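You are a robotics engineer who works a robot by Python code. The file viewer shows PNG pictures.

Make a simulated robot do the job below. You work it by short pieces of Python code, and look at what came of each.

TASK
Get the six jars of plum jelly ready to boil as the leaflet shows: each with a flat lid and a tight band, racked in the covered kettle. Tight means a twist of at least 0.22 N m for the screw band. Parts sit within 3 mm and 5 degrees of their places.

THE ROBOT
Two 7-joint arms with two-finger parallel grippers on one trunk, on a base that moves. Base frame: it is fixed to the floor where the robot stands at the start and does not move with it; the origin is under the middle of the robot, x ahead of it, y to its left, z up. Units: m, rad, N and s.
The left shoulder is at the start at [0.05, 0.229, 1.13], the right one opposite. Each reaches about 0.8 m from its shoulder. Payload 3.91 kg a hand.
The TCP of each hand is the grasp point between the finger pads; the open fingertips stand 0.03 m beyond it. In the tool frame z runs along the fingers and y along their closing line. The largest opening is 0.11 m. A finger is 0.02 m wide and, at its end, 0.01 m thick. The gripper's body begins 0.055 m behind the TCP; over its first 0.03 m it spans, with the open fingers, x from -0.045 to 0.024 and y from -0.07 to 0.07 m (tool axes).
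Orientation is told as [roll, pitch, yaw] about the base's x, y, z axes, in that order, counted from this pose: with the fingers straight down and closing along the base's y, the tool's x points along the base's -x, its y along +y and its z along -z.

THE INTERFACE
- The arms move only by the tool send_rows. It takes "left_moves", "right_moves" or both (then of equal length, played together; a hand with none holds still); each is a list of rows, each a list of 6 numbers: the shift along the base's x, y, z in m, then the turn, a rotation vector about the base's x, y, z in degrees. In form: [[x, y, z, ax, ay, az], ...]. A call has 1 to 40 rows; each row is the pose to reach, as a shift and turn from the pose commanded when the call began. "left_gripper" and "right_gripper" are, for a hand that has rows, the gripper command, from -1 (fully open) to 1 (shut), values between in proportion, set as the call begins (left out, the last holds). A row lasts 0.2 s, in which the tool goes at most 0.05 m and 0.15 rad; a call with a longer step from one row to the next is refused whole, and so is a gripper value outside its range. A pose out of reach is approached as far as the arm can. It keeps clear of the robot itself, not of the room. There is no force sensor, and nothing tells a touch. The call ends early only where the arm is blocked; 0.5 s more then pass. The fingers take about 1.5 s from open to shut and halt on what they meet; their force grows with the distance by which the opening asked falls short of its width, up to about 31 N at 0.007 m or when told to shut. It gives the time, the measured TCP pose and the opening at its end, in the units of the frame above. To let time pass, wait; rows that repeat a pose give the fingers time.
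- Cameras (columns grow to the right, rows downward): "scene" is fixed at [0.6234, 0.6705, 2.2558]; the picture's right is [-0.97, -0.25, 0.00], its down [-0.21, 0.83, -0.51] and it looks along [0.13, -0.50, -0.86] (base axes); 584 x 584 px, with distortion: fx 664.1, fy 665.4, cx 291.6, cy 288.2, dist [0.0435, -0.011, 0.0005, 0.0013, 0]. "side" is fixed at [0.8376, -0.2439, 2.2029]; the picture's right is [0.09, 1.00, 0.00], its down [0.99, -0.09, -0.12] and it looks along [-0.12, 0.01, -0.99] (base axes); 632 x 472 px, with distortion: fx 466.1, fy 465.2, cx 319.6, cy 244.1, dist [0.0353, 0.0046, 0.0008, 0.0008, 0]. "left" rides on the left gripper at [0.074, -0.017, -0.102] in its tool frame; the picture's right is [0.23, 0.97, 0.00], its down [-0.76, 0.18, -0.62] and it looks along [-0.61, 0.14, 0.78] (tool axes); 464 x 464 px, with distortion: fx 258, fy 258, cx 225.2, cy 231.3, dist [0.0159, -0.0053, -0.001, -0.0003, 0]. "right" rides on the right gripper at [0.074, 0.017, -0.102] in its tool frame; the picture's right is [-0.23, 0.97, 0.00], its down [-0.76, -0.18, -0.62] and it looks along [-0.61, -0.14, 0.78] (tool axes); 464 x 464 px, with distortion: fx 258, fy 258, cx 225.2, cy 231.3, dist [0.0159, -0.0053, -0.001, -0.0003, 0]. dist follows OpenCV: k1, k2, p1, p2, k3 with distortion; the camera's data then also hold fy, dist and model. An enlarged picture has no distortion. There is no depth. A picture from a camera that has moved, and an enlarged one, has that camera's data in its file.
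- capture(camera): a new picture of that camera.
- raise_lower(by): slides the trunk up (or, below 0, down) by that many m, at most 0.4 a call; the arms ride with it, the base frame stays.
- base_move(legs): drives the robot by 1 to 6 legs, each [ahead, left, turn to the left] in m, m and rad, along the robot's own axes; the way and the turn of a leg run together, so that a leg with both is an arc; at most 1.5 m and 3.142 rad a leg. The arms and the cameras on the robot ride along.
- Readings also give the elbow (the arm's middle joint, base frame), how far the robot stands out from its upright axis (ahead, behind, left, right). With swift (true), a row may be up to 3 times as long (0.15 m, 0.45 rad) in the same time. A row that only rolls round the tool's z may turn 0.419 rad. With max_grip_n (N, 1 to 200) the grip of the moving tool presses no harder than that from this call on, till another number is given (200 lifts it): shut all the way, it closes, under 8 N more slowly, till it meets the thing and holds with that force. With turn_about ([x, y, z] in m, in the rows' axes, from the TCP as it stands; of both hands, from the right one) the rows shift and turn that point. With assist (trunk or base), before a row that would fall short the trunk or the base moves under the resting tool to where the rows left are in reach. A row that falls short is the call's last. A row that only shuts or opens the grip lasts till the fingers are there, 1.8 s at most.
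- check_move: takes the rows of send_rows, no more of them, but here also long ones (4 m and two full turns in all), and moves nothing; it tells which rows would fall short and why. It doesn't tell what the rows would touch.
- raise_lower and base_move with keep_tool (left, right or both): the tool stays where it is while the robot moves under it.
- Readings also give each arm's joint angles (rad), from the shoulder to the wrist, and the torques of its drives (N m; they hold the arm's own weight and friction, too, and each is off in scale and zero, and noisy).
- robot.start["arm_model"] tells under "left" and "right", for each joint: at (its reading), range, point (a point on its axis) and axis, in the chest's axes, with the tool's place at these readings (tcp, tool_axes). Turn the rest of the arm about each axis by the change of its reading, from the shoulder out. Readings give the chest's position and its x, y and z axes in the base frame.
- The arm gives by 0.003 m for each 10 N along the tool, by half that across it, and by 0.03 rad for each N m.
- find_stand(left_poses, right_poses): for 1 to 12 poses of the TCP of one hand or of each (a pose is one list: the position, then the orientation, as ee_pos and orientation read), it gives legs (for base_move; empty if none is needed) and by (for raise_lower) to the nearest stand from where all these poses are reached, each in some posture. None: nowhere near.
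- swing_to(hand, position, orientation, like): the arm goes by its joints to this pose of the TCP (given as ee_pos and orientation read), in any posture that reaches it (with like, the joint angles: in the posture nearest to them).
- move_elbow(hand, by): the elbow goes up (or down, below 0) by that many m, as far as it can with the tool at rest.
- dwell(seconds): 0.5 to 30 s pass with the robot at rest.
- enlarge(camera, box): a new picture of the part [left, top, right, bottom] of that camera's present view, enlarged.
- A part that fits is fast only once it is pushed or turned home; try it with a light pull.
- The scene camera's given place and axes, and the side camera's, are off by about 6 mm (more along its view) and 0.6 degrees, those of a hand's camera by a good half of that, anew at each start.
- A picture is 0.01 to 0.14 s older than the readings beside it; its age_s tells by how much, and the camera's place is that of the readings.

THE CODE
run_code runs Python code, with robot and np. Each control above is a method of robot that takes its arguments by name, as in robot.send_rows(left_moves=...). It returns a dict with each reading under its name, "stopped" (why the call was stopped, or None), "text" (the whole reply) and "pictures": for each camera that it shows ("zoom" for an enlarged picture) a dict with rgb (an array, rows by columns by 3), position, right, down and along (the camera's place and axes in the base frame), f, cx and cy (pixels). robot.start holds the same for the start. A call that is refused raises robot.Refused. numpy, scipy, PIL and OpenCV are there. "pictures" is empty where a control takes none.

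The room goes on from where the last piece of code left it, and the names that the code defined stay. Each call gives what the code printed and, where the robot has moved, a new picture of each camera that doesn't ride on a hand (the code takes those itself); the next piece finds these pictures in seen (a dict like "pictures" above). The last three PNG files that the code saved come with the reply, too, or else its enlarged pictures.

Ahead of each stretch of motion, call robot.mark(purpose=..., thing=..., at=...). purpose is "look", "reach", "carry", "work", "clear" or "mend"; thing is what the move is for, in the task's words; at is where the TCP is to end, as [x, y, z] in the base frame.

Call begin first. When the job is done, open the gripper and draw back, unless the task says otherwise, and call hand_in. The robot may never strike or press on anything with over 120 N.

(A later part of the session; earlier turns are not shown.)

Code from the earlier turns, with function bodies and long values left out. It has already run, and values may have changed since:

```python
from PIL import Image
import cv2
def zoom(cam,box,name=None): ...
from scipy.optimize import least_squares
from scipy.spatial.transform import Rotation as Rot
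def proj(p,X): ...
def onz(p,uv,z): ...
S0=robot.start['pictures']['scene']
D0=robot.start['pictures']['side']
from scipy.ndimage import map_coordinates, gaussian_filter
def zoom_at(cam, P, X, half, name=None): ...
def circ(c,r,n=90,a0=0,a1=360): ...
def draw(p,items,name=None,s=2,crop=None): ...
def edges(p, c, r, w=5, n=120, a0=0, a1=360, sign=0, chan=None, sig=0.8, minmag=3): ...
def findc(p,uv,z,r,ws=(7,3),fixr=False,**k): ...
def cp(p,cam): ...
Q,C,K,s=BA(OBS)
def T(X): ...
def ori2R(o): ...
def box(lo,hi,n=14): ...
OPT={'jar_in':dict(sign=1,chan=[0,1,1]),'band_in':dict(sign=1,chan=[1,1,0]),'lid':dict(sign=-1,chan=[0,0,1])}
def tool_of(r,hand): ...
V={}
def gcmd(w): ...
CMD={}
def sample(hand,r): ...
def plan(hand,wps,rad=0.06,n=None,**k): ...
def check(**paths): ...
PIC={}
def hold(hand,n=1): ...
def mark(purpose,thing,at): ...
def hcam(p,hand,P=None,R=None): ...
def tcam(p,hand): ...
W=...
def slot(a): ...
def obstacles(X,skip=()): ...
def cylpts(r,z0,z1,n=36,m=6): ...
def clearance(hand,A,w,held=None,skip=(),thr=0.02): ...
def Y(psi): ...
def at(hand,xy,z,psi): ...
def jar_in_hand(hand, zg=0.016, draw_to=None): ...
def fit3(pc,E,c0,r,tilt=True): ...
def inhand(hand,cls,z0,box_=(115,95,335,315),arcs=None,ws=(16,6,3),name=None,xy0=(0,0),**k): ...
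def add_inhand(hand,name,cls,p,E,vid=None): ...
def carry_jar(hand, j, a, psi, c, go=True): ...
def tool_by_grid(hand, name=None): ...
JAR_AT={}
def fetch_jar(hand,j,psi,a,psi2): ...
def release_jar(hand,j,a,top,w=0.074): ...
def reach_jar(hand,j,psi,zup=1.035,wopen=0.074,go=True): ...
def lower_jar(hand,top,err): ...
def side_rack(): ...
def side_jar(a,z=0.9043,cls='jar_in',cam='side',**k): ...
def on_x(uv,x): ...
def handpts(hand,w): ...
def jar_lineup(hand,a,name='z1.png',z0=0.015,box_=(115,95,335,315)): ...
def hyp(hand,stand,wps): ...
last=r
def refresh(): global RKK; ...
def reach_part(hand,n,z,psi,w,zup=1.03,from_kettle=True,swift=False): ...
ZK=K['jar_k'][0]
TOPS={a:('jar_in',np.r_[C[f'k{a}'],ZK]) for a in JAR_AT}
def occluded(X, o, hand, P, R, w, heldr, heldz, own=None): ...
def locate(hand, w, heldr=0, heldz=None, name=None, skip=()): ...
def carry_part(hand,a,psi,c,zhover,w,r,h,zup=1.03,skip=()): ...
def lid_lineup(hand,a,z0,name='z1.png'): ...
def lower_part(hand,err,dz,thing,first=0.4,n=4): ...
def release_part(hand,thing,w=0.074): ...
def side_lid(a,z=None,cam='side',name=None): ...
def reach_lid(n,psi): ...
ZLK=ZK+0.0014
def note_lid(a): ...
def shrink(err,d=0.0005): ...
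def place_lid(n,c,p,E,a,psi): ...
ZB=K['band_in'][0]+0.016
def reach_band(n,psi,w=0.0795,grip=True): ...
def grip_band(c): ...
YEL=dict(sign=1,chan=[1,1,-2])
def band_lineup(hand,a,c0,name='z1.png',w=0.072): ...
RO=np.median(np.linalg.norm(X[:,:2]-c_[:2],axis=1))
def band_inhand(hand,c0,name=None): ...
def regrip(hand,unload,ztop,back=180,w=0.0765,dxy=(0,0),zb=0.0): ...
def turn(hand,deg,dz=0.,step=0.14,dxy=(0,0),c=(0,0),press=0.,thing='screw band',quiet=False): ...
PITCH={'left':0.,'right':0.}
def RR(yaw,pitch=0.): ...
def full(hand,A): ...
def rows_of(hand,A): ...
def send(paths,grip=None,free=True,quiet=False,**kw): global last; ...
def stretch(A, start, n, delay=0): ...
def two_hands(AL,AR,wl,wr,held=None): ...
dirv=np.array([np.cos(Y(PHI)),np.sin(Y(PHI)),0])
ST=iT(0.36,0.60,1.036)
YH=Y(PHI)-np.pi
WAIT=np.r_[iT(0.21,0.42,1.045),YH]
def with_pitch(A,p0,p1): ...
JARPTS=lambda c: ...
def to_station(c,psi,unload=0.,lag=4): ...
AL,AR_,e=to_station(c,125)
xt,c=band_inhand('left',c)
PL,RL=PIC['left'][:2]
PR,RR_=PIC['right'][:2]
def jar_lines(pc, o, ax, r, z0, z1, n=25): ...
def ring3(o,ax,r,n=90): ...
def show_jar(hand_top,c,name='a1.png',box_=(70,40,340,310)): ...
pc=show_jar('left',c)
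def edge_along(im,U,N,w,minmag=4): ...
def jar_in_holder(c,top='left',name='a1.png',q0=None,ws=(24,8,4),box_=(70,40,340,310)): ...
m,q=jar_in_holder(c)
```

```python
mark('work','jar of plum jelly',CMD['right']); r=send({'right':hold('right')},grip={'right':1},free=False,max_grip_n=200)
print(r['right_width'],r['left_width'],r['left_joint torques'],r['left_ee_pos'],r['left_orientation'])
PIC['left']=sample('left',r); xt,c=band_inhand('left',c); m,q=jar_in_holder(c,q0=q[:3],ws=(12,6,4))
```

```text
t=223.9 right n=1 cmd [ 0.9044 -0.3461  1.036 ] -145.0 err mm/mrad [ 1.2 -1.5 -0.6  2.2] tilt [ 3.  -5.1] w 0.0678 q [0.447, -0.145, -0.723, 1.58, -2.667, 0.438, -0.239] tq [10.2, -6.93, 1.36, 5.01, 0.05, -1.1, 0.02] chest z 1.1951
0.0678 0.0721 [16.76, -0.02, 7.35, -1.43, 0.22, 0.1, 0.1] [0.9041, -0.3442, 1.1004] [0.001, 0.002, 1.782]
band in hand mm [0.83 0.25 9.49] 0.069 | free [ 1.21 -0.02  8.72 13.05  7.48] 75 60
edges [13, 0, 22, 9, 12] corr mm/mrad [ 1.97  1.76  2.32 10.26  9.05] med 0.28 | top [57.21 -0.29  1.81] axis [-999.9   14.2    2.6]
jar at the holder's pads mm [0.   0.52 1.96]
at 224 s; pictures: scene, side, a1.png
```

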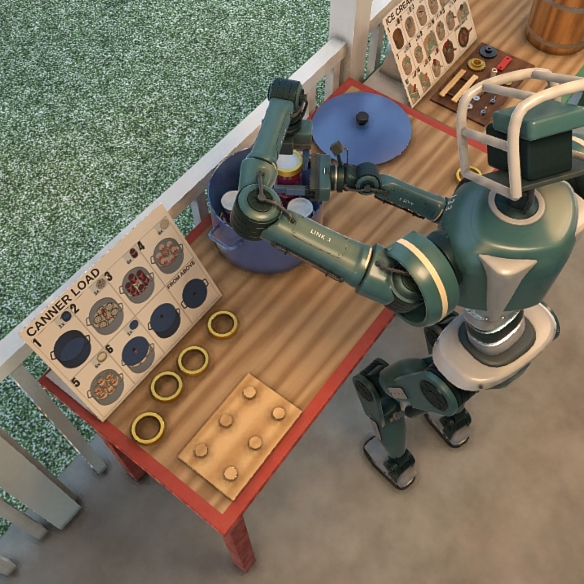

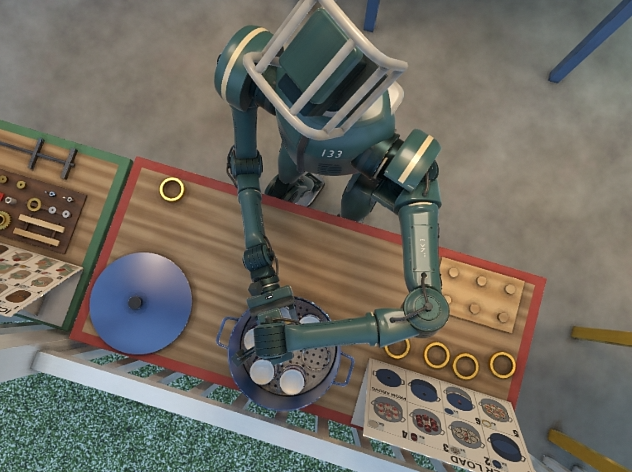

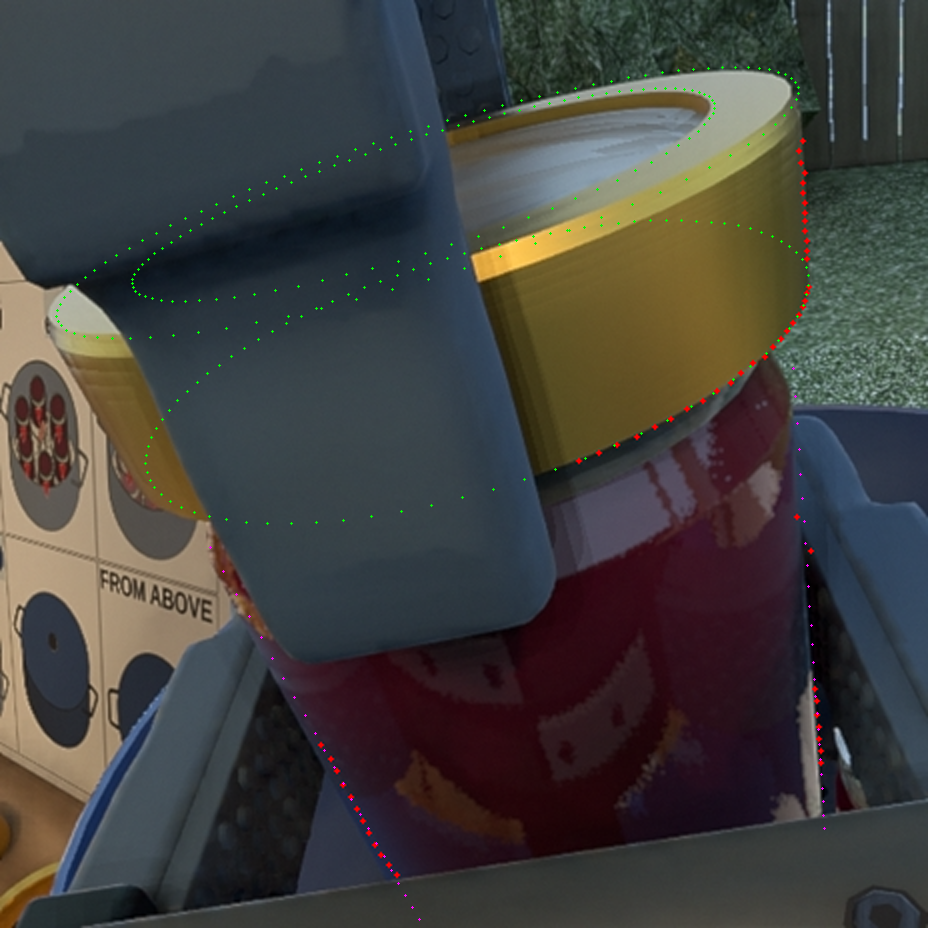

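```python
def tq(r,h='left'):
    z={'left':0.118,'right':0.004}[h]; P,R=tool_of(r,h); er=Rot.from_matrix(R@RR(CMD[h][3],PITCH[h]).T).as_rotvec()
    return abs(r[h+'_joint torques'][6]-z) if h=='right' else z-r[h+'_joint torques'][6], er[2]
tot=0
for d in (12,12,12,12,15,15):
    r=turn('left',d,dz=-0.0048*d/360,c=c,quiet=True); tot+=d; t_,ye=tq(r)
    print(tot,'torque',round(t_,3),'yaw err mrad',round(ye*1000,1),'q7',r['left_joint angles'][6],'L',r['left_joint torques'],'R',r['right_joint torques'],r['right_orientation'],r['left_width'],r['right_width'])
    if t_>0.4: break
xt,c=band_inhand('left',c); PIC['right']=sample('right',r); m,q=jar_in_holder(c,q0=q[:3],ws=(12,6,4))
```

```text
12 torque 0.358 yaw err mrad 15.4 q7 0.016 L [17.13, 0.27, 8.39, -0.35, 0.33, 0.35, -0.24] R [9.55, -6.97, 1.57, 4.93, 0.09, -0.78, 0.12] [3.01, 1.563, 0.074] 0.0721 0.0678
24 torque 0.658 yaw err mrad 17.9 q7 -0.19 L [17.53, -1.09, 7.95, -0.34, 0.51, 0.45, -0.54] R [9.61, -5.93, 1.23, 4.73, 0.21, -0.83, 0.03] [-2.92, 1.569, 0.421] 0.0721 0.0678
band in hand mm [ 1.62  0.08 10.07] 0.082 | free [ 2.03 -0.03  9.22 14.78 -1.4 ] 75 60
edges [14, 0, 30, 9, 11] corr mm/mrad [ 3.07 -0.32  1.19 14.12 16.06] med 0.19 | top [57.12 -0.35  1.08] axis [-999.8   14.5   11.8]
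jar at the holder's pads mm [0.   0.48 1.75]
at 226 s; pictures: scene, side, a1.png
```

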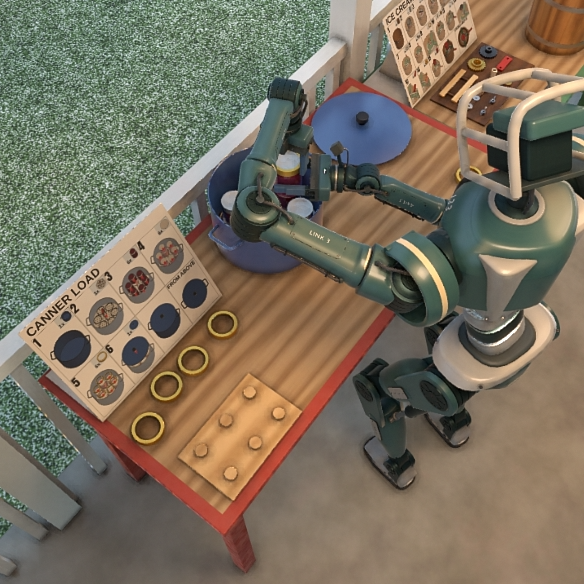

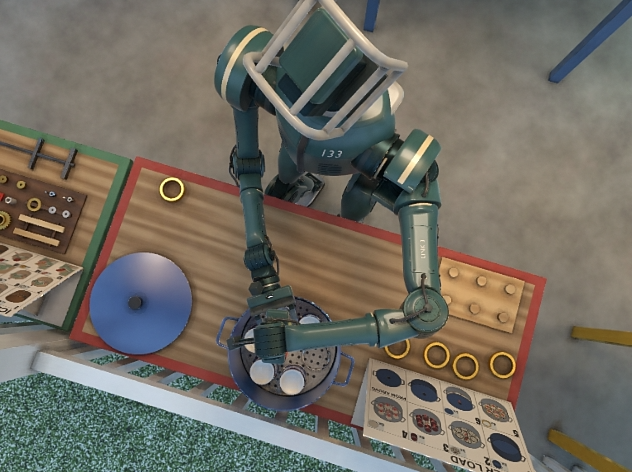

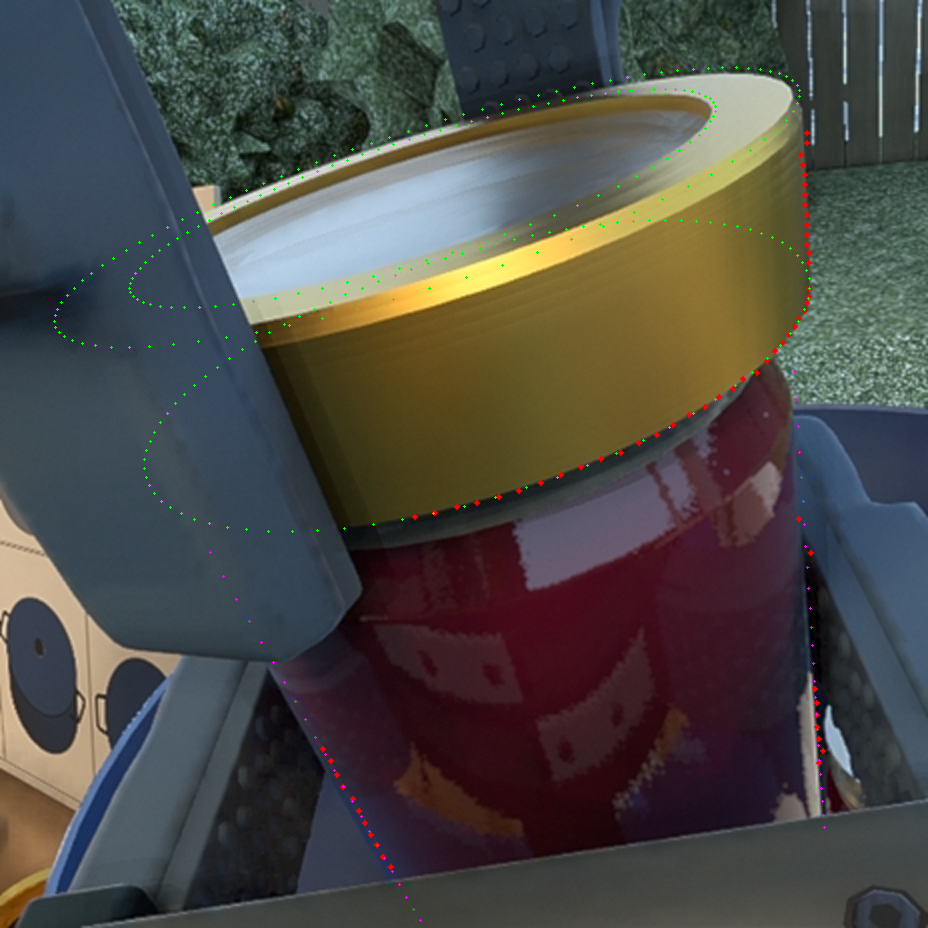

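```python
JL=0.1015  # band top to jar bottom
def from_station(a,psi,c,cb=None,zb=0.850,ztop=None):
    cb=c if cb is None else cb; s0=CMD['left'].copy(); off=ori2R([0,0,Y(psi)])@np.r_[cb[:2],0]
    e=at('left',slot(a)-off[:2],zb+JL+c[2]+0.0008,psi); dy=e[3]-s0[3]; L=np.linalg.norm((e-s0)[:2])
    w2=e.copy(); w2[2]=s0[2]-0.005; w2[3]=s0[3]+dy*L/(L+0.10); w1=e.copy(); w1[2]=0.995
    AL=plan('left',[w2,w1,e],rad=[0.04,0.005],v0=0.15,v1=0.06,w=0.147); AL=np.vstack([AL,AL[-1:]])
    m=np.r_[ST-0.10*dirv,YH]; m[2]=ST[2]+0.002; B=plan('right',[m,WAIT],rad=0.05,v0=0.25,v1=0.15)
    for dl in range(0,10):
        A=np.vstack([np.tile(s0,(dl,1)),AL]); th=two_hands(A,B,0.072,0.10,('left',JARPTS(c)))
        if th[0]>0.0115 and th[2]>0.0135: break
    print('delay',dl,len(A),th,clearance('left',A,0.072,JARPTS(c))); ck=check(left=A,right=B); print(ck); assert 'every row' in ck
    return A,B,e
A,B,e=from_station(90,90,c)
mark('clear','jar of plum jelly',WAIT); r=send({'right':hold('right')},grip={'right':gcmd(0.10)},free=False,quiet=True); print(r['right_width'],r['left_width']); assert r['right_width']>0.095
PIC['left']=sample('left',r); m,q=jar_in_holder(c,q0=q[:3],ws=(12,6,4),name=None)
mark('carry','jar of plum jelly',e); r=send({'left':A,'right':B})
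xt,c=band_inhand('left',c)
Image.fromarray(PIC['left'][2]['rgb']).resize((928,928),Image.BICUBIC).save('a1.png'); zoom('left',[160,50,300,190],'a2.png')
```

```text
delay 1 11 [0.0272 0.0234 0.0154] {('held', 'jar2b'): (0.0184, 0.962), ('held', 'jar1'): (0.0191, 0.984)}
every row is in reach
0.0996 0.072
edges [14, 0, 31, 11, 14] corr mm/mrad [ 2.09 -0.55  0.08 14.09 15.54] med 0.22 | top [57.19 -0.21 -0.63] axis [-999.9   14.     9.9]
jar at the holder's pads mm [ 0.    0.58 -0.07]
t=228.9 left n=11 cmd [ 0.9973 -0.2695  0.9624] 90.0 err mm/mrad [ 0.  -0.1 -0.5  4.7] tilt [1.9 2.1] w 0.072 q [1.642, 0.826, -1.826, 1.428, -1.492, 1.381, -0.677] tq [17.12, 0.04, 7.84, -0.41, 0.03, 0.03, 0.13] chest z 1.198
t=228.9 right n=11 cmd [ 0.6965 -0.4541  1.045 ] -145.0 err mm/mrad [-1.2 -2.6  0.9  5.9] tilt [ 1.1 -1.8] w 0.0996 q [0.134, 0.572, -0.52, 2.255, -2.281, 0.429, -0.215] tq [6.45, 3.35, 2.27, 4.23, 0.13, -1.21, -0.02] chest z 1.198
band in hand mm [1.65 0.06 9.91] 0.061 | free [ 1.97 -0.    9.24 11.47 -2.28] 75 60
at 229 s; pictures: scene, side, a1.png, a2.png
```

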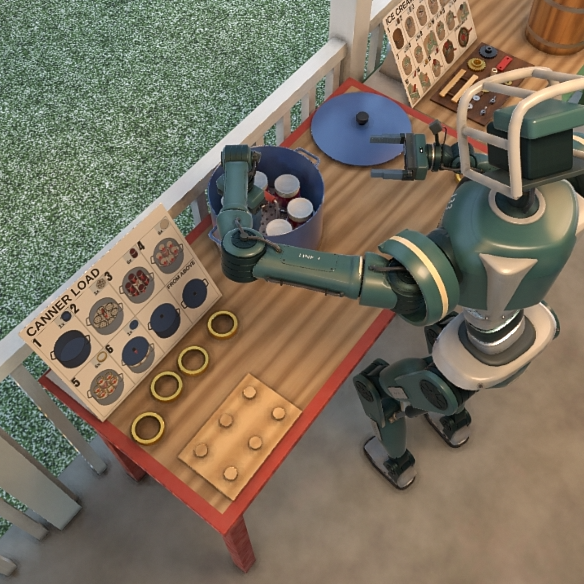

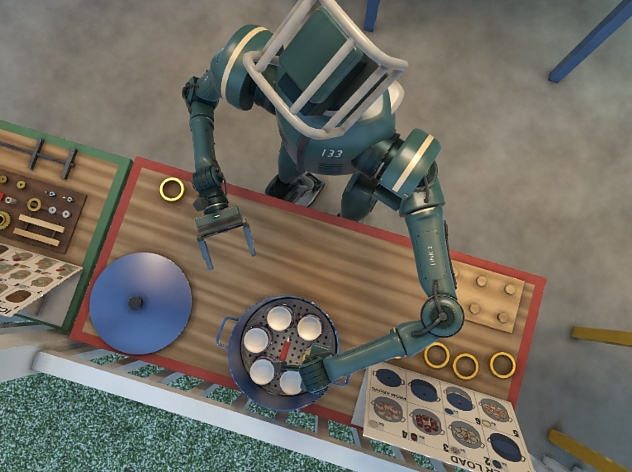

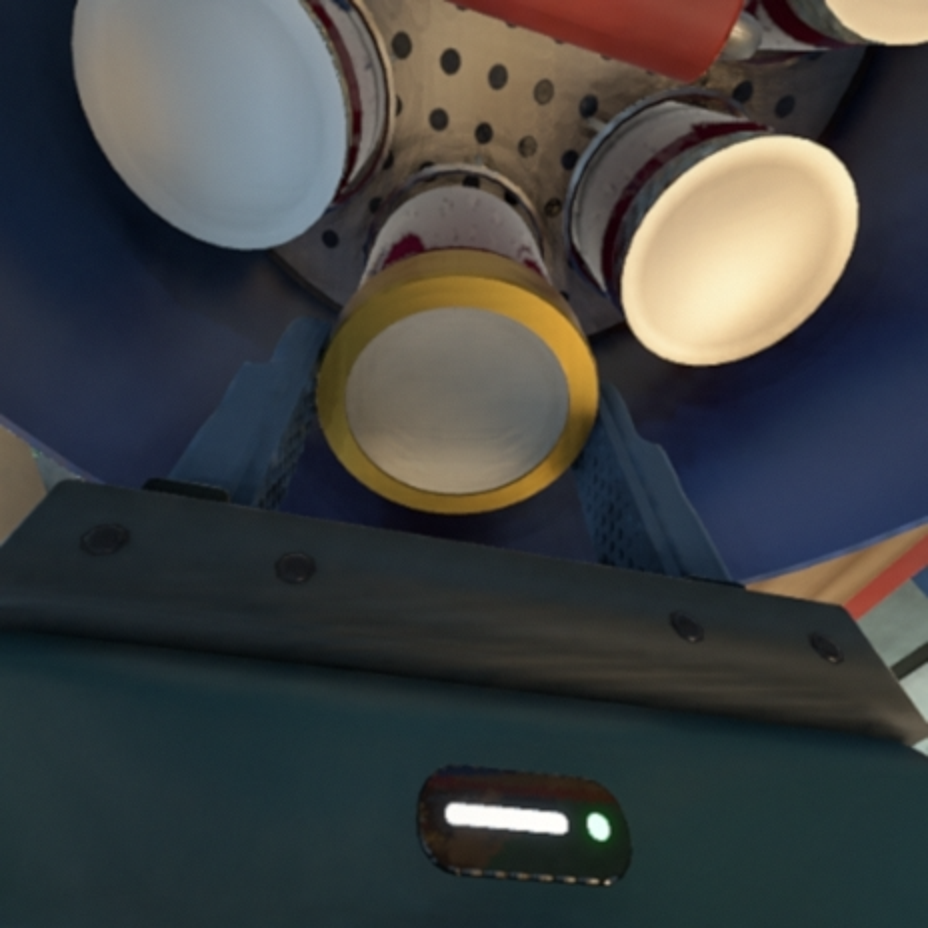

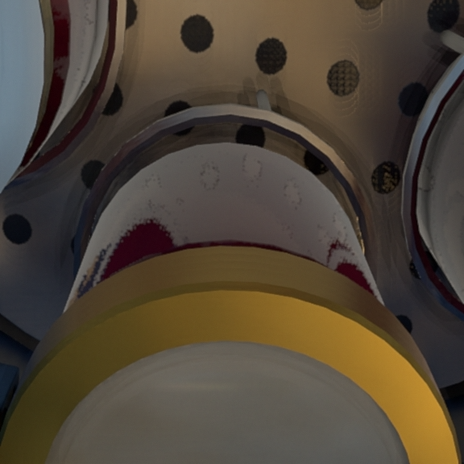

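```python
print(V)
P,R=locate('left',0.072,0.0364,[c[:2],c[2],c[2]+0.016,c[2]+0.05,c[2]+0.10],'a1.png',skip=(90,))
p=zoom('left',[170,65,285,180]); pc=hcam(p,'left',P,R); o=P+R@c; ax=R[:,2]
print('top',o,'bottom',o+ax*JL,'off ring mm',np.round(((o+ax*JL)[:2]-slot(90))*1000,2))
draw(pc,[ring3(o+ax*(JL-0.002),ax,0.034,120),circ(np.r_[slot(90),0.8365],0.036),circ(np.r_[slot(90),0.8365],0.039),np.vstack(jar_lines(pc,o,ax,0.034,0.025,0.1))],'a2.png')
```

```text
{'s': array([-0.0002, -0.    , -0.0022,  0.0077, -0.0071, -0.0017]), 'd': array([ 0.0032,  0.0031,  0.0033,  0.0005, -0.0023,  0.0057]), 'L': array([-0.0012,  0.0014, -0.0004,  0.0001,  0.0004, -0.003 ]), 'R': array([-0.002 , -0.0025,  0.0063, -0.0054,  0.0003,  0.0026]), 'fing': array([0.0097, 0.0554, 0.03  ]), ('view', 'L0'): array([-0.0005,  0.0002, -0.0005,  0.0001,  0.0007,  0.0003]), ('view', 'R0'): array([ 0.0001, -0.0001,  0.0003, -0.0001, -0.0003, -0.0001]), ('view', 'L1'): array([ 0.0003,  0.0003,  0.0002, -0.0002, -0.0003,  0.0006]), ('view', 'R1'): array([ 0.    ,  0.0006, -0.0003,  0.    ,  0.0004,  0.0003]), ('xy', 'lid0'): array([0.8739, 0.1235]), ('zr', 'lid'): array([0.8236, 0.033 ]), ('xy', 'lid1'): array([0.7954, 0.1559]), ('xy', 'lid2'): array([0.9034, 0.2085]), ('xy', 'lid3'): array([0.8307, 0.2303]), ('xy', 'lid4'): array([0.9381, 0.2837]), ('xy', 'lid5'): array([0.864 , 0.3165]), ('xy', 'jar0'): array([ 0.8418, -0.0786]), ('zr', 'jar_in'): array([0.8969, 0.0283]), ('xy', 'jar1'): array([ 0.7831, -0.1602]), ('xy', 'jar2'): array([ 0.6866, -0.1126]), ('xy', 'jar3'): array([ 0.6307, -0.2194]), ('xy', 'jar4'): array([ 0.7139, -0.2818]), ('xy', 'jar5'): array([ 0.5523, -0.7047]), ('xy', 'band0'): array([1.073 , 0.2602]), ('zr', 'band_in'): array([0.8146, 0.0288]), ('xy', 'band1'): array([1.0672, 0.1547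]), ('xy', 'band2'): array([1.0284, 0.0764]), ('xy', 'band3'): array([ 0.9903, -0.0341]), ('xy', 'band4'): array([0.8901, 0.0111]), ('xy', 'band5'): array([ 0.4598, -0.6574]), ('xy', 'kettle'): array([ 0.9615, -0.3491]), ('zr', 'kettle'): array([0.9684, 0.1456]), ('xy', 'rack'): array([ 0.6226, -0.473 ]), ('zr', 'rack'): array([0.8002, 0.1374]), ('xy', 'cover'): array([ 0.7917, -0.7699]), ('zr', 'cover'): array([0.8101, 0.1488]), ('view', 'L2'): array([ 0.0006,  0.0003,  0.0002,  0.0003, -0.0007, -0.0004]), 'grid': array([0.0195]), ('rk', 'table'): array([ 0.6234, -0.4725,  0.8032, -0.3953]), ('view', 'R3'): array([-0.0003, -0.0001, -0.0001, -0.0001, -0.    , -0.0001]), ('view', 'R4'): array([-0.0001, -0.0002,  0.0002, -0.    , -0.    ,  0.    ]), ('rk', 'kettle'): array([ 0.9621, -0.3499,  0.8071, -0.4097]), ('view', 'R5'): array([-0.0005, -0.0002,  0.0004, -0.0001,  0.    ,  0.    ]), ('view', 'R6'): array([-0.0007, -0.0006,  0.0003, -0.0001, -0.    ,  0.    ]), ('view', 'R7'): array([ 0.0005, -0.    , -0.0002,  0.    , -0.0001,  0.    ]), ('view', 'R8'): array([ 0.0002,  0.0002, -0.0002,  0.    ,  0.    , -0.    ]), ('view', 'R9'): array([ 0.0007, -0.0007,  0.0001, -0.    ,  0.0001,  0.    ]), ('view', 'L10'): array([-0.0003,  0.0004, -0.0002,  0.0004,  0.0004, -0.0006]), ('view', 'R11'): array([ 0.    , -0.0002, -0.0003, -0.0001, -0.    , -0.    ]), ('xy', 'k330'): array([ 1.0136, -0.4188]), ('zr', 'jar_k'): array([0.9048, 0.0283]), ('xy', 'k30'): array([ 1.0486, -0.3409]), ('xy', 'k90'): array([ 0.9969, -0.2711]), ('xy', 'k270'): array([ 0.9291, -0.4282]), ('xy', 'k210'): array([ 0.8769, -0.3599]), ('xy', 'k150'): array([ 0.9108, -0.2802]), ('view', 'L12'): array([0., 0., 0., 0., 0., 0.]), ('view', 'L13'): array([0., 0., 0., 0., 0., 0.]), ('view', 'L14'): array([0.,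 0., 0., 0., 0., 0.]), ('view', 'L15'): array([0., 0., 0., 0., 0., 0.]), ('view', 'L16'): array([0., 0., 0., 0., 0., 0.]), ('view', 'L17'): array([0., 0., 0., 0., 0., 0.]), ('view', 'L18'): array([0., 0., 0., 0., 0., 0.])}
locate {30: 93, 210: 12, 150: 125} corr [ 0.31 -0.08  0.64  0.03 -2.05  0.39] sd [0.12 0.08 0.11] med res mm 0.043
top [ 0.997  -0.2712  0.9526] bottom [ 0.997  -0.271   0.8511] off ring mm [ 0.65 -0.04]
at 229 s; pictures: a1.png, a2.png
```

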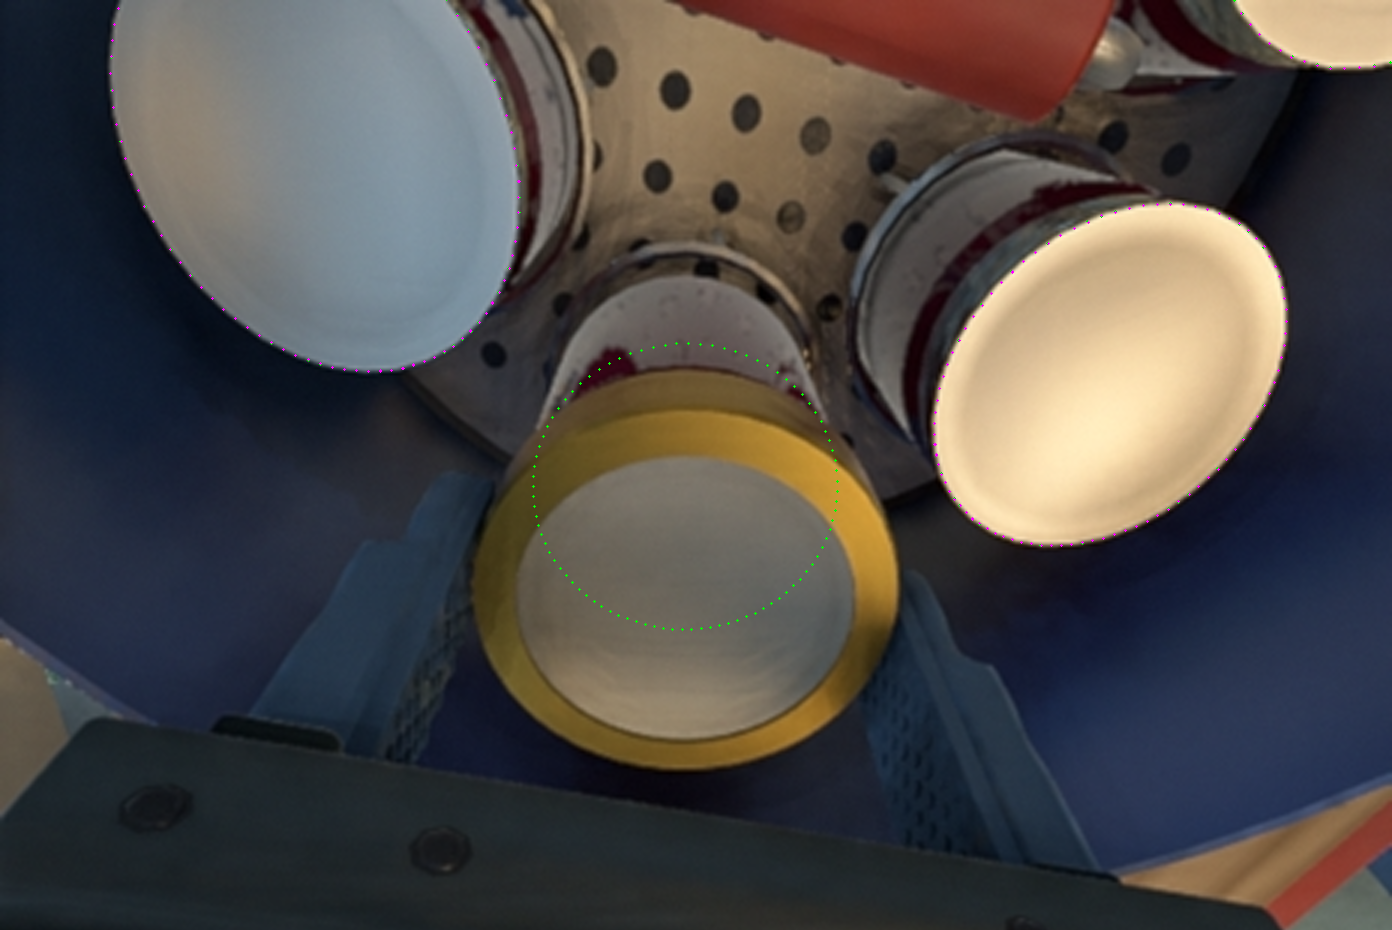

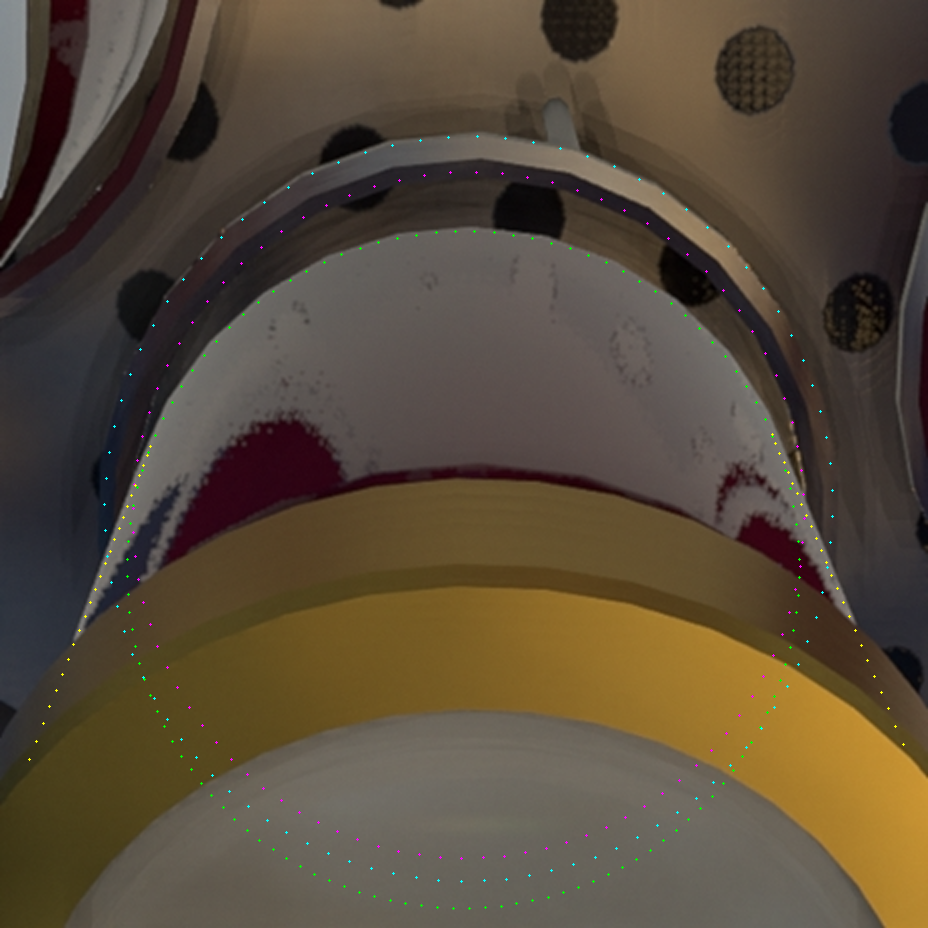

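```python
def foot_inhand(hand,c,name=None):
    p=zoom(hand,[170,65,285,180] if hand=='left' else [165,65,280,180]); pc=tcam(p,hand); o=np.r_[c[:2],c[2]+JL-0.002]; d=pc['position']-o; a=np.degrees(np.arctan2(d[1],d[0]))
    for w in (16,6,3):
        E=edges(pc,o,0.034,w=w,n=70,a0=a-60,a1=a+60,sign=-1,chan=[0,0,1],minmag=2); X=onz(pc,E,o[2])
        s_=least_squares(lambda q:np.linalg.norm(X[:,:2]-q,axis=1)-0.034,o[:2],loss='cauchy',f_scale=0.0002 if w<10 else 0.0005,x_scale=.001); o[:2]=s_.x
    print('foot in hand',np.round(o*1000,2),len(E),round(np.median(np.abs(s_.fun))*1000,3))
    if name:
        qq=dict(pc); im=pc['rgb'].copy()
        for e_ in E: cv2.circle(im,(int(round(e_[0])),int(round(e_[1]))),1,(255,0,0),-1)
        qq['rgb']=im; draw(qq,[circ(o,0.034)],name)
    return o+[0,0,0.002]
fb=foot_inhand('left',c); bot=P+R@fb; err=bot[:2]-slot(90); print(bot,np.round(err*1000,2))
r=lower_part('left',shrink(err,0.0003),0.8065-bot[2]-0.0008,'jar of plum jelly',n=5)
xt,c=band_inhand('left',c); P,R=locate('left',0.072,0.0364,[c[:2],c[2],c[2]+0.016,c[2]+0.05,c[2]+0.10],'a1.png',skip=(90,)); top=P+R@c; print('top',top,'above rim',(top[2]-ZK)*1000,'off ring',(top[:2]-slot(90))*1000)
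```

```text
foot in hand [  2.05   0.04 109.41] 70 0.081
[ 0.9969 -0.2714  0.8511] [ 0.52 -0.42]
t=230.2 left n=5 cmd [ 0.9971 -0.2692  0.917 ] 90.0 err mm/mrad [ 0.1 -1.7 -0.  -1.9] tilt [ 2.5 -0.2] w 0.072 q [1.557, 0.805, -1.841, 1.395, -1.531, 1.297, -0.684] tq [16.07, 0.59, 6.64, 0.07, 0.15, 0.08, 0.18] chest z 1.1979
band in hand mm [1.58 0.07 9.99] 0.066 | free [ 1.9   0.01  9.31 11.36 -2.96] 75 60
locate {30: 72, 150: 86} corr [-0.3   0.33  0.77 -0.01 -0.25  0.4 ] sd [0.06 0.07 0.11] med res mm 0.044
top [ 0.9962 -0.272   0.9077] above rim 2.8762288545428616 off ring [-0.1764 -1.0546]
at 230 s; pictures: scene, side, a1.png
```

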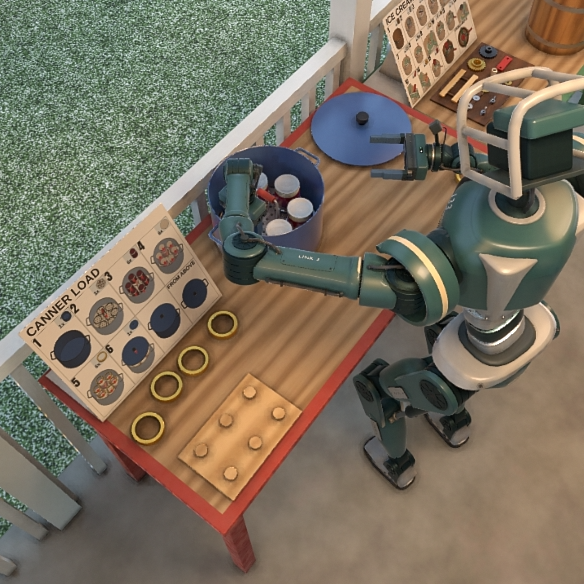

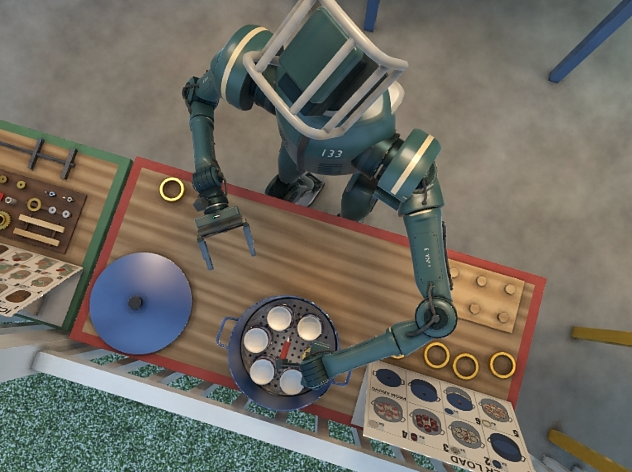

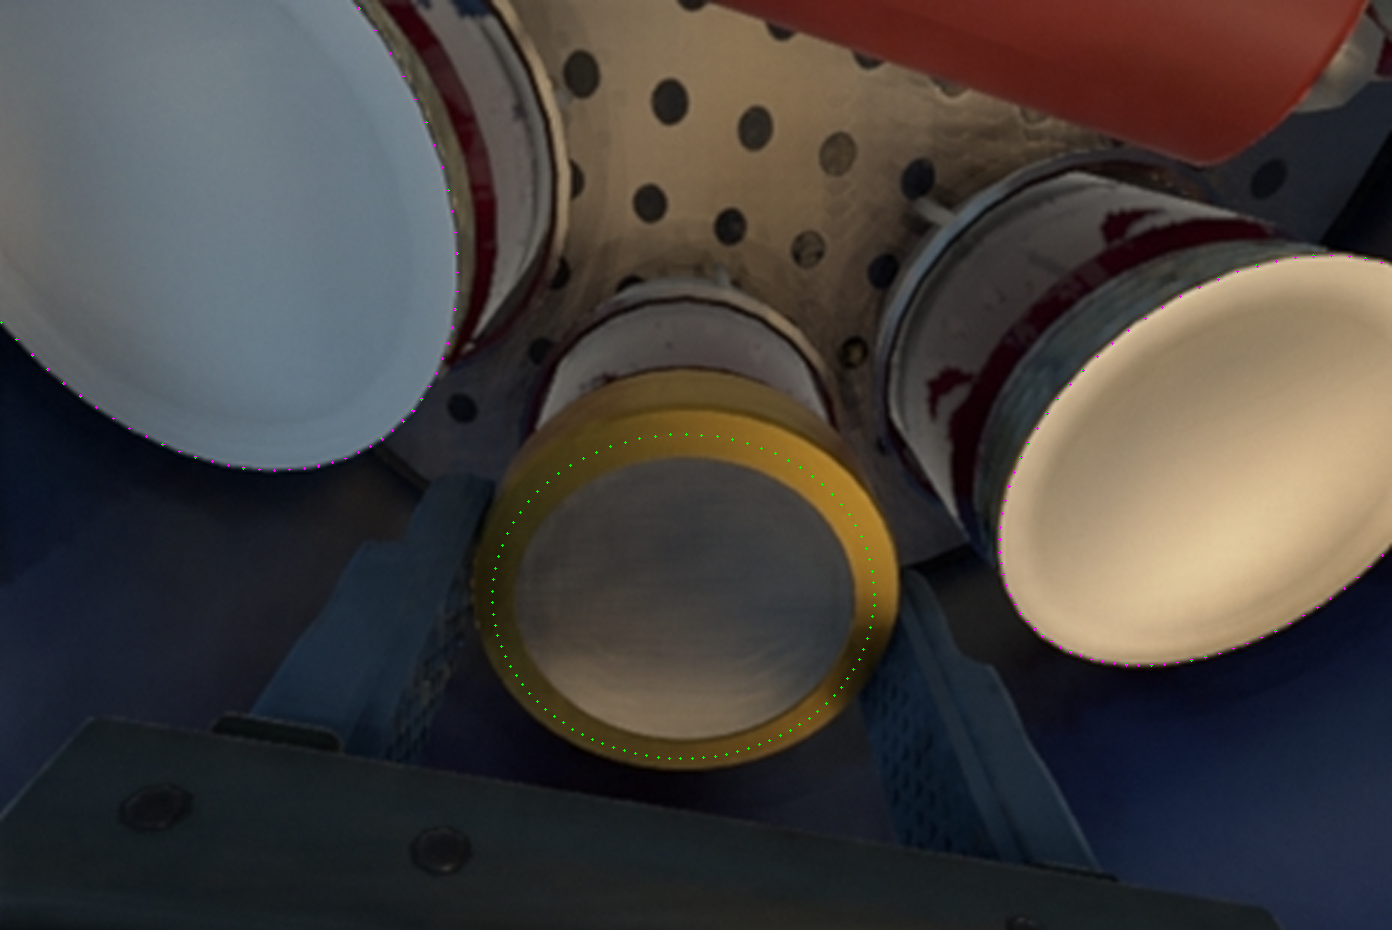

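```python
ZBK=ZK+0.003
def banded(a,top):
    n=JAR_AT[a]; W['jars'][n]=np.r_[top[:2],0.8065]; W['banded'].add(n); C[f'k{a}']=top[:2].copy(); TOPS[a]=('band_k',np.r_[top[:2],ZBK])
K['band_k']=np.array([ZBK,0.0288]); OPT['band_k']=dict(YEL); print(YEL)
banded(90,top)
for n in ['band3','band2','band1','band0']:
    print(n,np.round(T(C[n]),3))
    for psi in (120,135,150,165,180,195,210,225):
        g=at('left',C[n],ZB,psi); X=g[:3]+handpts('left',0.0795)@RR(g[3]).T; o=obstacles(X,skip=(n,'table')); k=min(o,key=lambda k:o[k].min()); print('  ',psi,k,round(o[k].min(),4),end=';')
    print()
```

```text
{'sign': 1, 'chan': [1, 1, -2]}
band3 [0.319 0.921]
   120 leaflet 0.0117;   135 leaflet 0.0169;   150 leaflet 0.0154;   165 leaflet 0.0146;   180 leaflet 0.0206;   195 leaflet 0.0237;   210 leaflet 0.0251;   225 leaflet 0.0169;
band2 [0.311 1.038]
   120 leaflet 0.0184;   135 band1 0.0136;   150 band1 0.0037;   165 band1 -0.0003;   180 band1 0.0005;   195 band1 0.0007;   210 band1 0.0079;   225 band1 0.0194;
band1 [0.317 1.125]
   120 leaflet 0.0134;   135 band2 0.0145;   150 band2 0.0047;   165 band2 0.0008;   180 band2 0.0016;   195 band2 0.0018;   210 band2 0.009;   225 leaflet 0.0187;
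band0 [0.281 1.224]
   120 leaflet 0.0472;   135 band1 0.0495;   150 band1 0.0367;   165 band1 0.0251;   180 band1 0.018;   195 band1 0.0173;   210 band1 0.0168;   225 band1 0.0202;
at 230 s; pictures: none, as the robot has not moved
```

```python
hand='left'
release_part(hand,'jar of plum jelly',0.0795); print(last['left_width'])
c,p,E=reach_band('band3',195,grip=False); print(c)
```

```text
0.0797
20 {('hand', 'kettle'): (0.0163, 0.917), ('hand', 'jar1'): (0.0094, 0.917), ('hand', 'jar2b'): (0.0072, 0.917), ('hand', 'jar0'): (0.0033, 0.917), ('hand', 'band3'): (0.0031, 0.839), ('hand', 'table'): (0.002, 0.831)} every row is in reach
t=235.2 left n=20 cmd [ 0.9906 -0.0341  0.8306] 195.0 err mm/mrad [-1.4 -1.4 -1.3 -1.8] tilt [-1.8  1.3] w 0.0797 q [1.478, 1.377, -2.046, 1.655, -1.642, 1.009, 0.864] tq [7.77, 1.54, 5.56, 0.27, -0.15, -0.11, 0.12] chest z 1.1961
band_in in hand: level fit mm [-0.52 -0.92 15.28] 0.023 | free fit [-0.51 -0.9  15.26  0.11 -2.93] 0.019 116
[-0.0005 -0.0009  0.0153]
at 235 s; pictures: scene, side, z1.png
```

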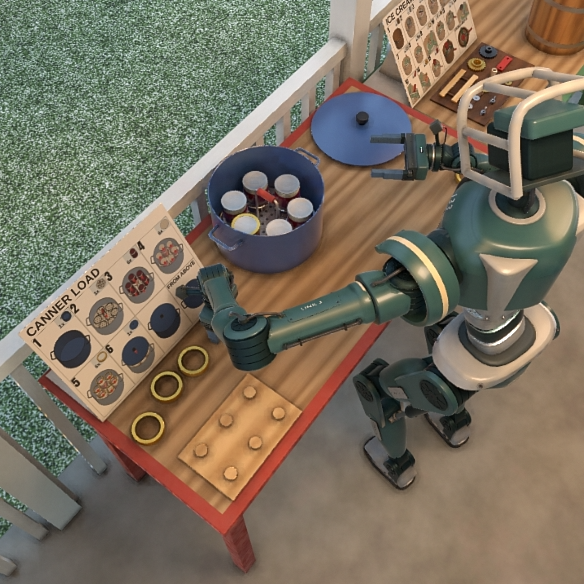

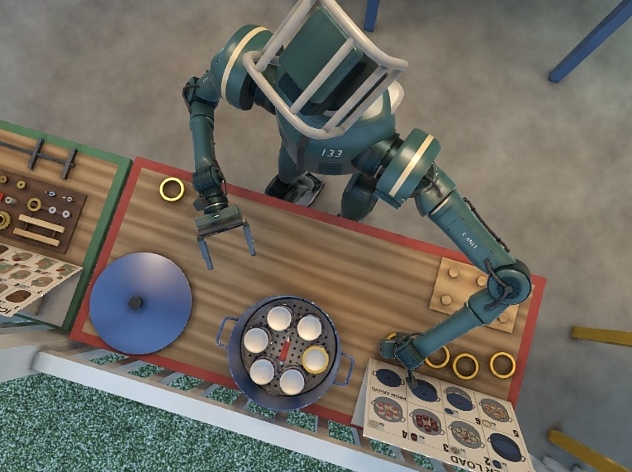

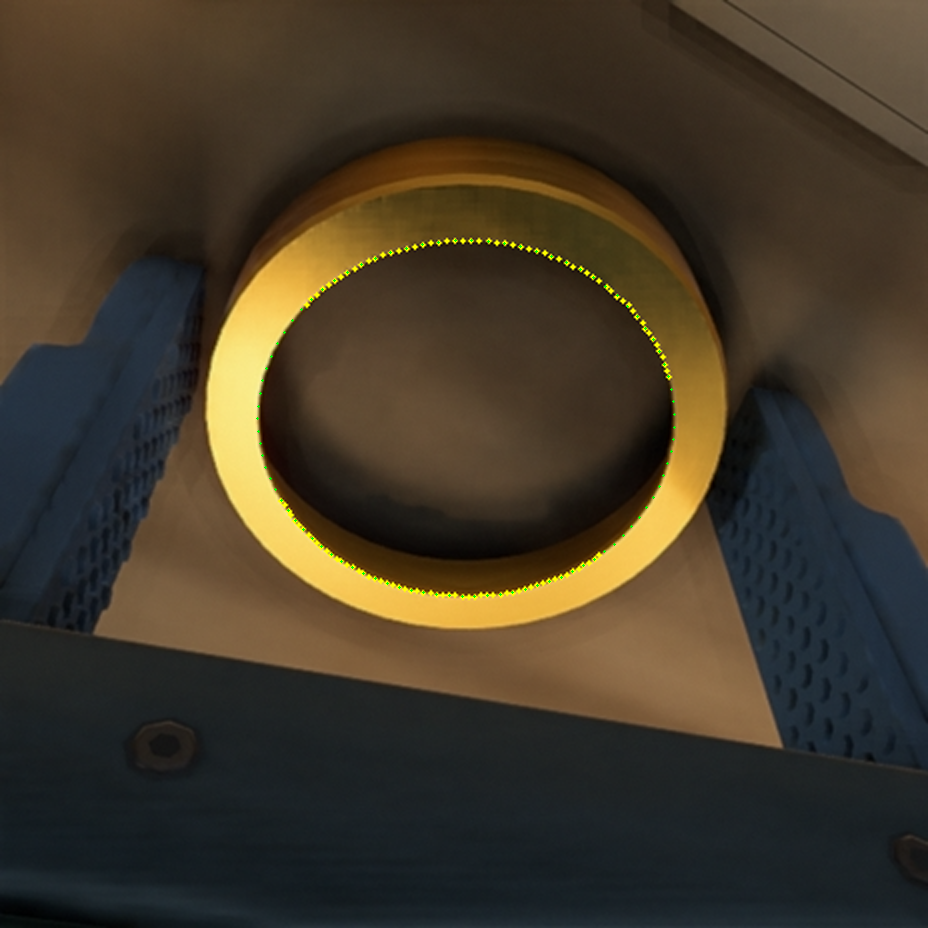

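```python
def side_band(a,name=None):
    c_=np.r_[C[f'k{a}'],ZBK]; p=zoom_at('side',D0,c_,0.05,name)
    cc,rr,E,q=findc(cp(p,'d'),c_,ZBK,0.0288,ws=(8,4,2.5),fixr=True,**YEL); print('band on',a,cc,len(E),np.round(q,4),'off ring mm',np.round((cc[:2]-slot(a))*1000,2),'off stored',np.round((cc[:2]-C[f'k{a}'])*1000,2)); return cc
side_rack(); side_band(90); side_lid(30); side_lid(150); zoom_at('side',D0,np.r_[C['kettle'],0.9],0.16,'a1.png')
c=grip_band(c); W['bands'].pop('band3')
A,e=carry_part(hand,30,306,c,ZLK+0.021,0.072,0.0362,0.016); print(two_hands(A,hold('right'),0.072,0.10)); print(np.round(A,3))
```

```text
rack moved mm/mrad [ 0.01  0.   -1.46] 24
band on 90 [ 0.996  -0.2728  0.9078] 120 [1.     0.0001] off ring mm [-0.35 -1.88] off stored [-0.18 -0.83]
lid on 30 side [ 1.0481 -0.3407  0.9068] 119 [1.     0.0001] off its jar mm [-0.5   0.22]
lid on 150 side [ 0.9109 -0.2801  0.9068] 120 [1.     0.0001] off its jar mm [0.17 0.14]
width 0.0715
band_in in hand: level fit mm [-0.49  0.06 15.12] 0.021 | free fit [-0.51  0.07 15.18 -1.14 -0.02] 0.02 116
20 {('hand', 'table'): (0.002, 0.831), ('hand', 'kettle'): (0.0039, 0.942), ('hand', 'rack handle'): (0.0045, 0.947), ('hand', 'jar1'): (0.0063, 0.942), ('held', 'table'): (0.0009, 0.831), ('held', 'kettle'): (0.0188, 0.988), ('held', 'rack handle'): (0.0195, 0.964), ('held', 'jar1'): (0.0053, 0.942), ('held', 'jar0'): (0.0141, 0.942), ('held', 'jar4'): (0.0175, 0.942)} every row is in reach
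[0.2812 0.1251]
[[ 0.991 -0.034  0.842  3.007]
 [ 0.991 -0.037  0.867  3.024]
 [ 0.994 -0.053  0.902  3.126]
 [ 0.998 -0.073  0.941  3.252]
 [ 1.002 -0.093  0.98   3.378]
 [ 1.006 -0.115  1.008  3.518]
 [ 1.01  -0.137  1.022  3.659]
 [ 1.014 -0.159  1.029  3.8  ]
 [ 1.019 -0.182  1.03   3.94 ]
 [ 1.023 -0.204  1.03   4.081]
 [ 1.027 -0.226  1.03   4.222]
 [ 1.031 -0.249  1.03   4.363]
 [ 1.035 -0.271  1.03   4.503]
 [ 1.04  -0.293  1.03   4.644]
 [ 1.044 -0.315  1.03   4.785]
 [ 1.048 -0.336  1.019  4.915]
 [ 1.049 -0.34   0.988  4.944]
 [ 1.049 -0.34   0.964  4.944]
 [ 1.049 -0.34   0.949  4.944]
 [ 1.049 -0.34   0.942  4.944]]
at 236 s; pictures: scene, side, a1.png
```

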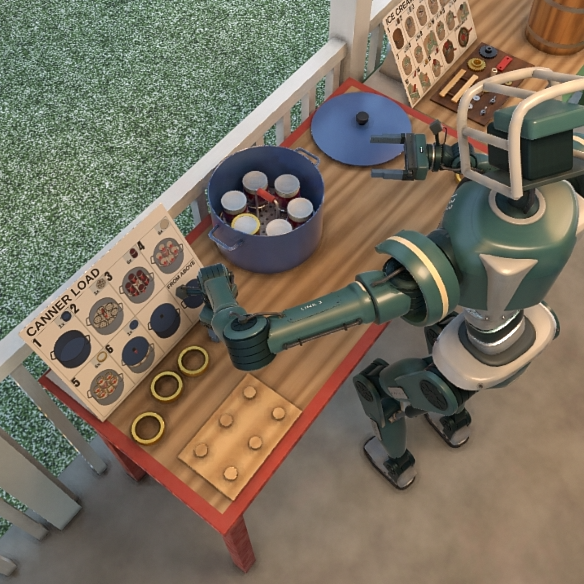

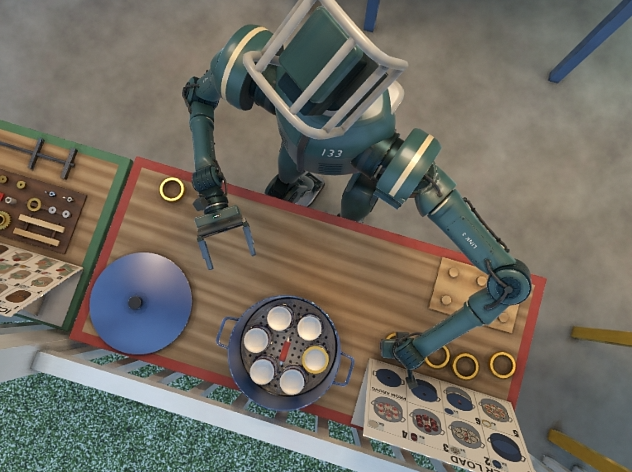

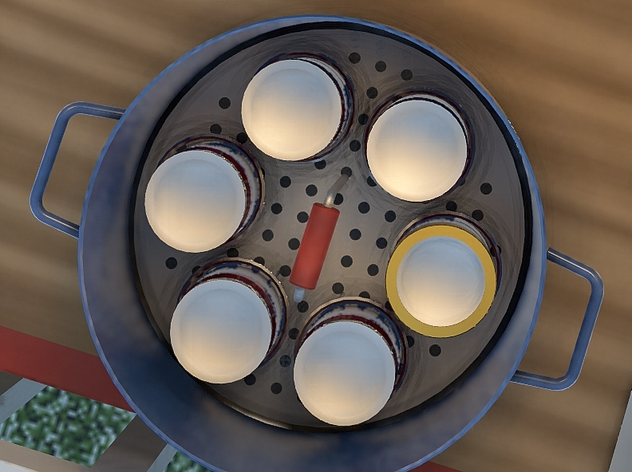

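```python
mark('carry','screw band',e); send({hand:A})
top,err,c=band_lineup(hand,30,c)
```

```text
t=240.6 left n=20 cmd [ 1.0487 -0.3405  0.9424] 306.0 err mm/mrad [-1.6  1.  -0.9 -4.7] tilt [ 2.3 -1.1] w 0.0715 q [1.576, 0.501, -1.861, 0.885, -1.384, 1.356, 2.859] tq [17.37, 0.78, 4.92, -0.67, 0.02, -0.03, 0.11] chest z 1.1962
band in hand mm [-0.36  0.01 14.99] 0.033 | free [-0.42  0.03 15.11 -2.29 -0.42] 75 60
locate {330: 18, 90: 75, 270: 19} corr [ -0.75   1.93   1.27 -15.08  -6.61   0.45] sd [0.12 0.17 0.47] med res mm 0.032
band top [ 1.0465 -0.338   0.9277] above rim mm 22.89 off mm [-1.81  2.73] bias [-2.37  2.97  0.35]
at 241 s; pictures: scene, side, z2.png, z1.png
```

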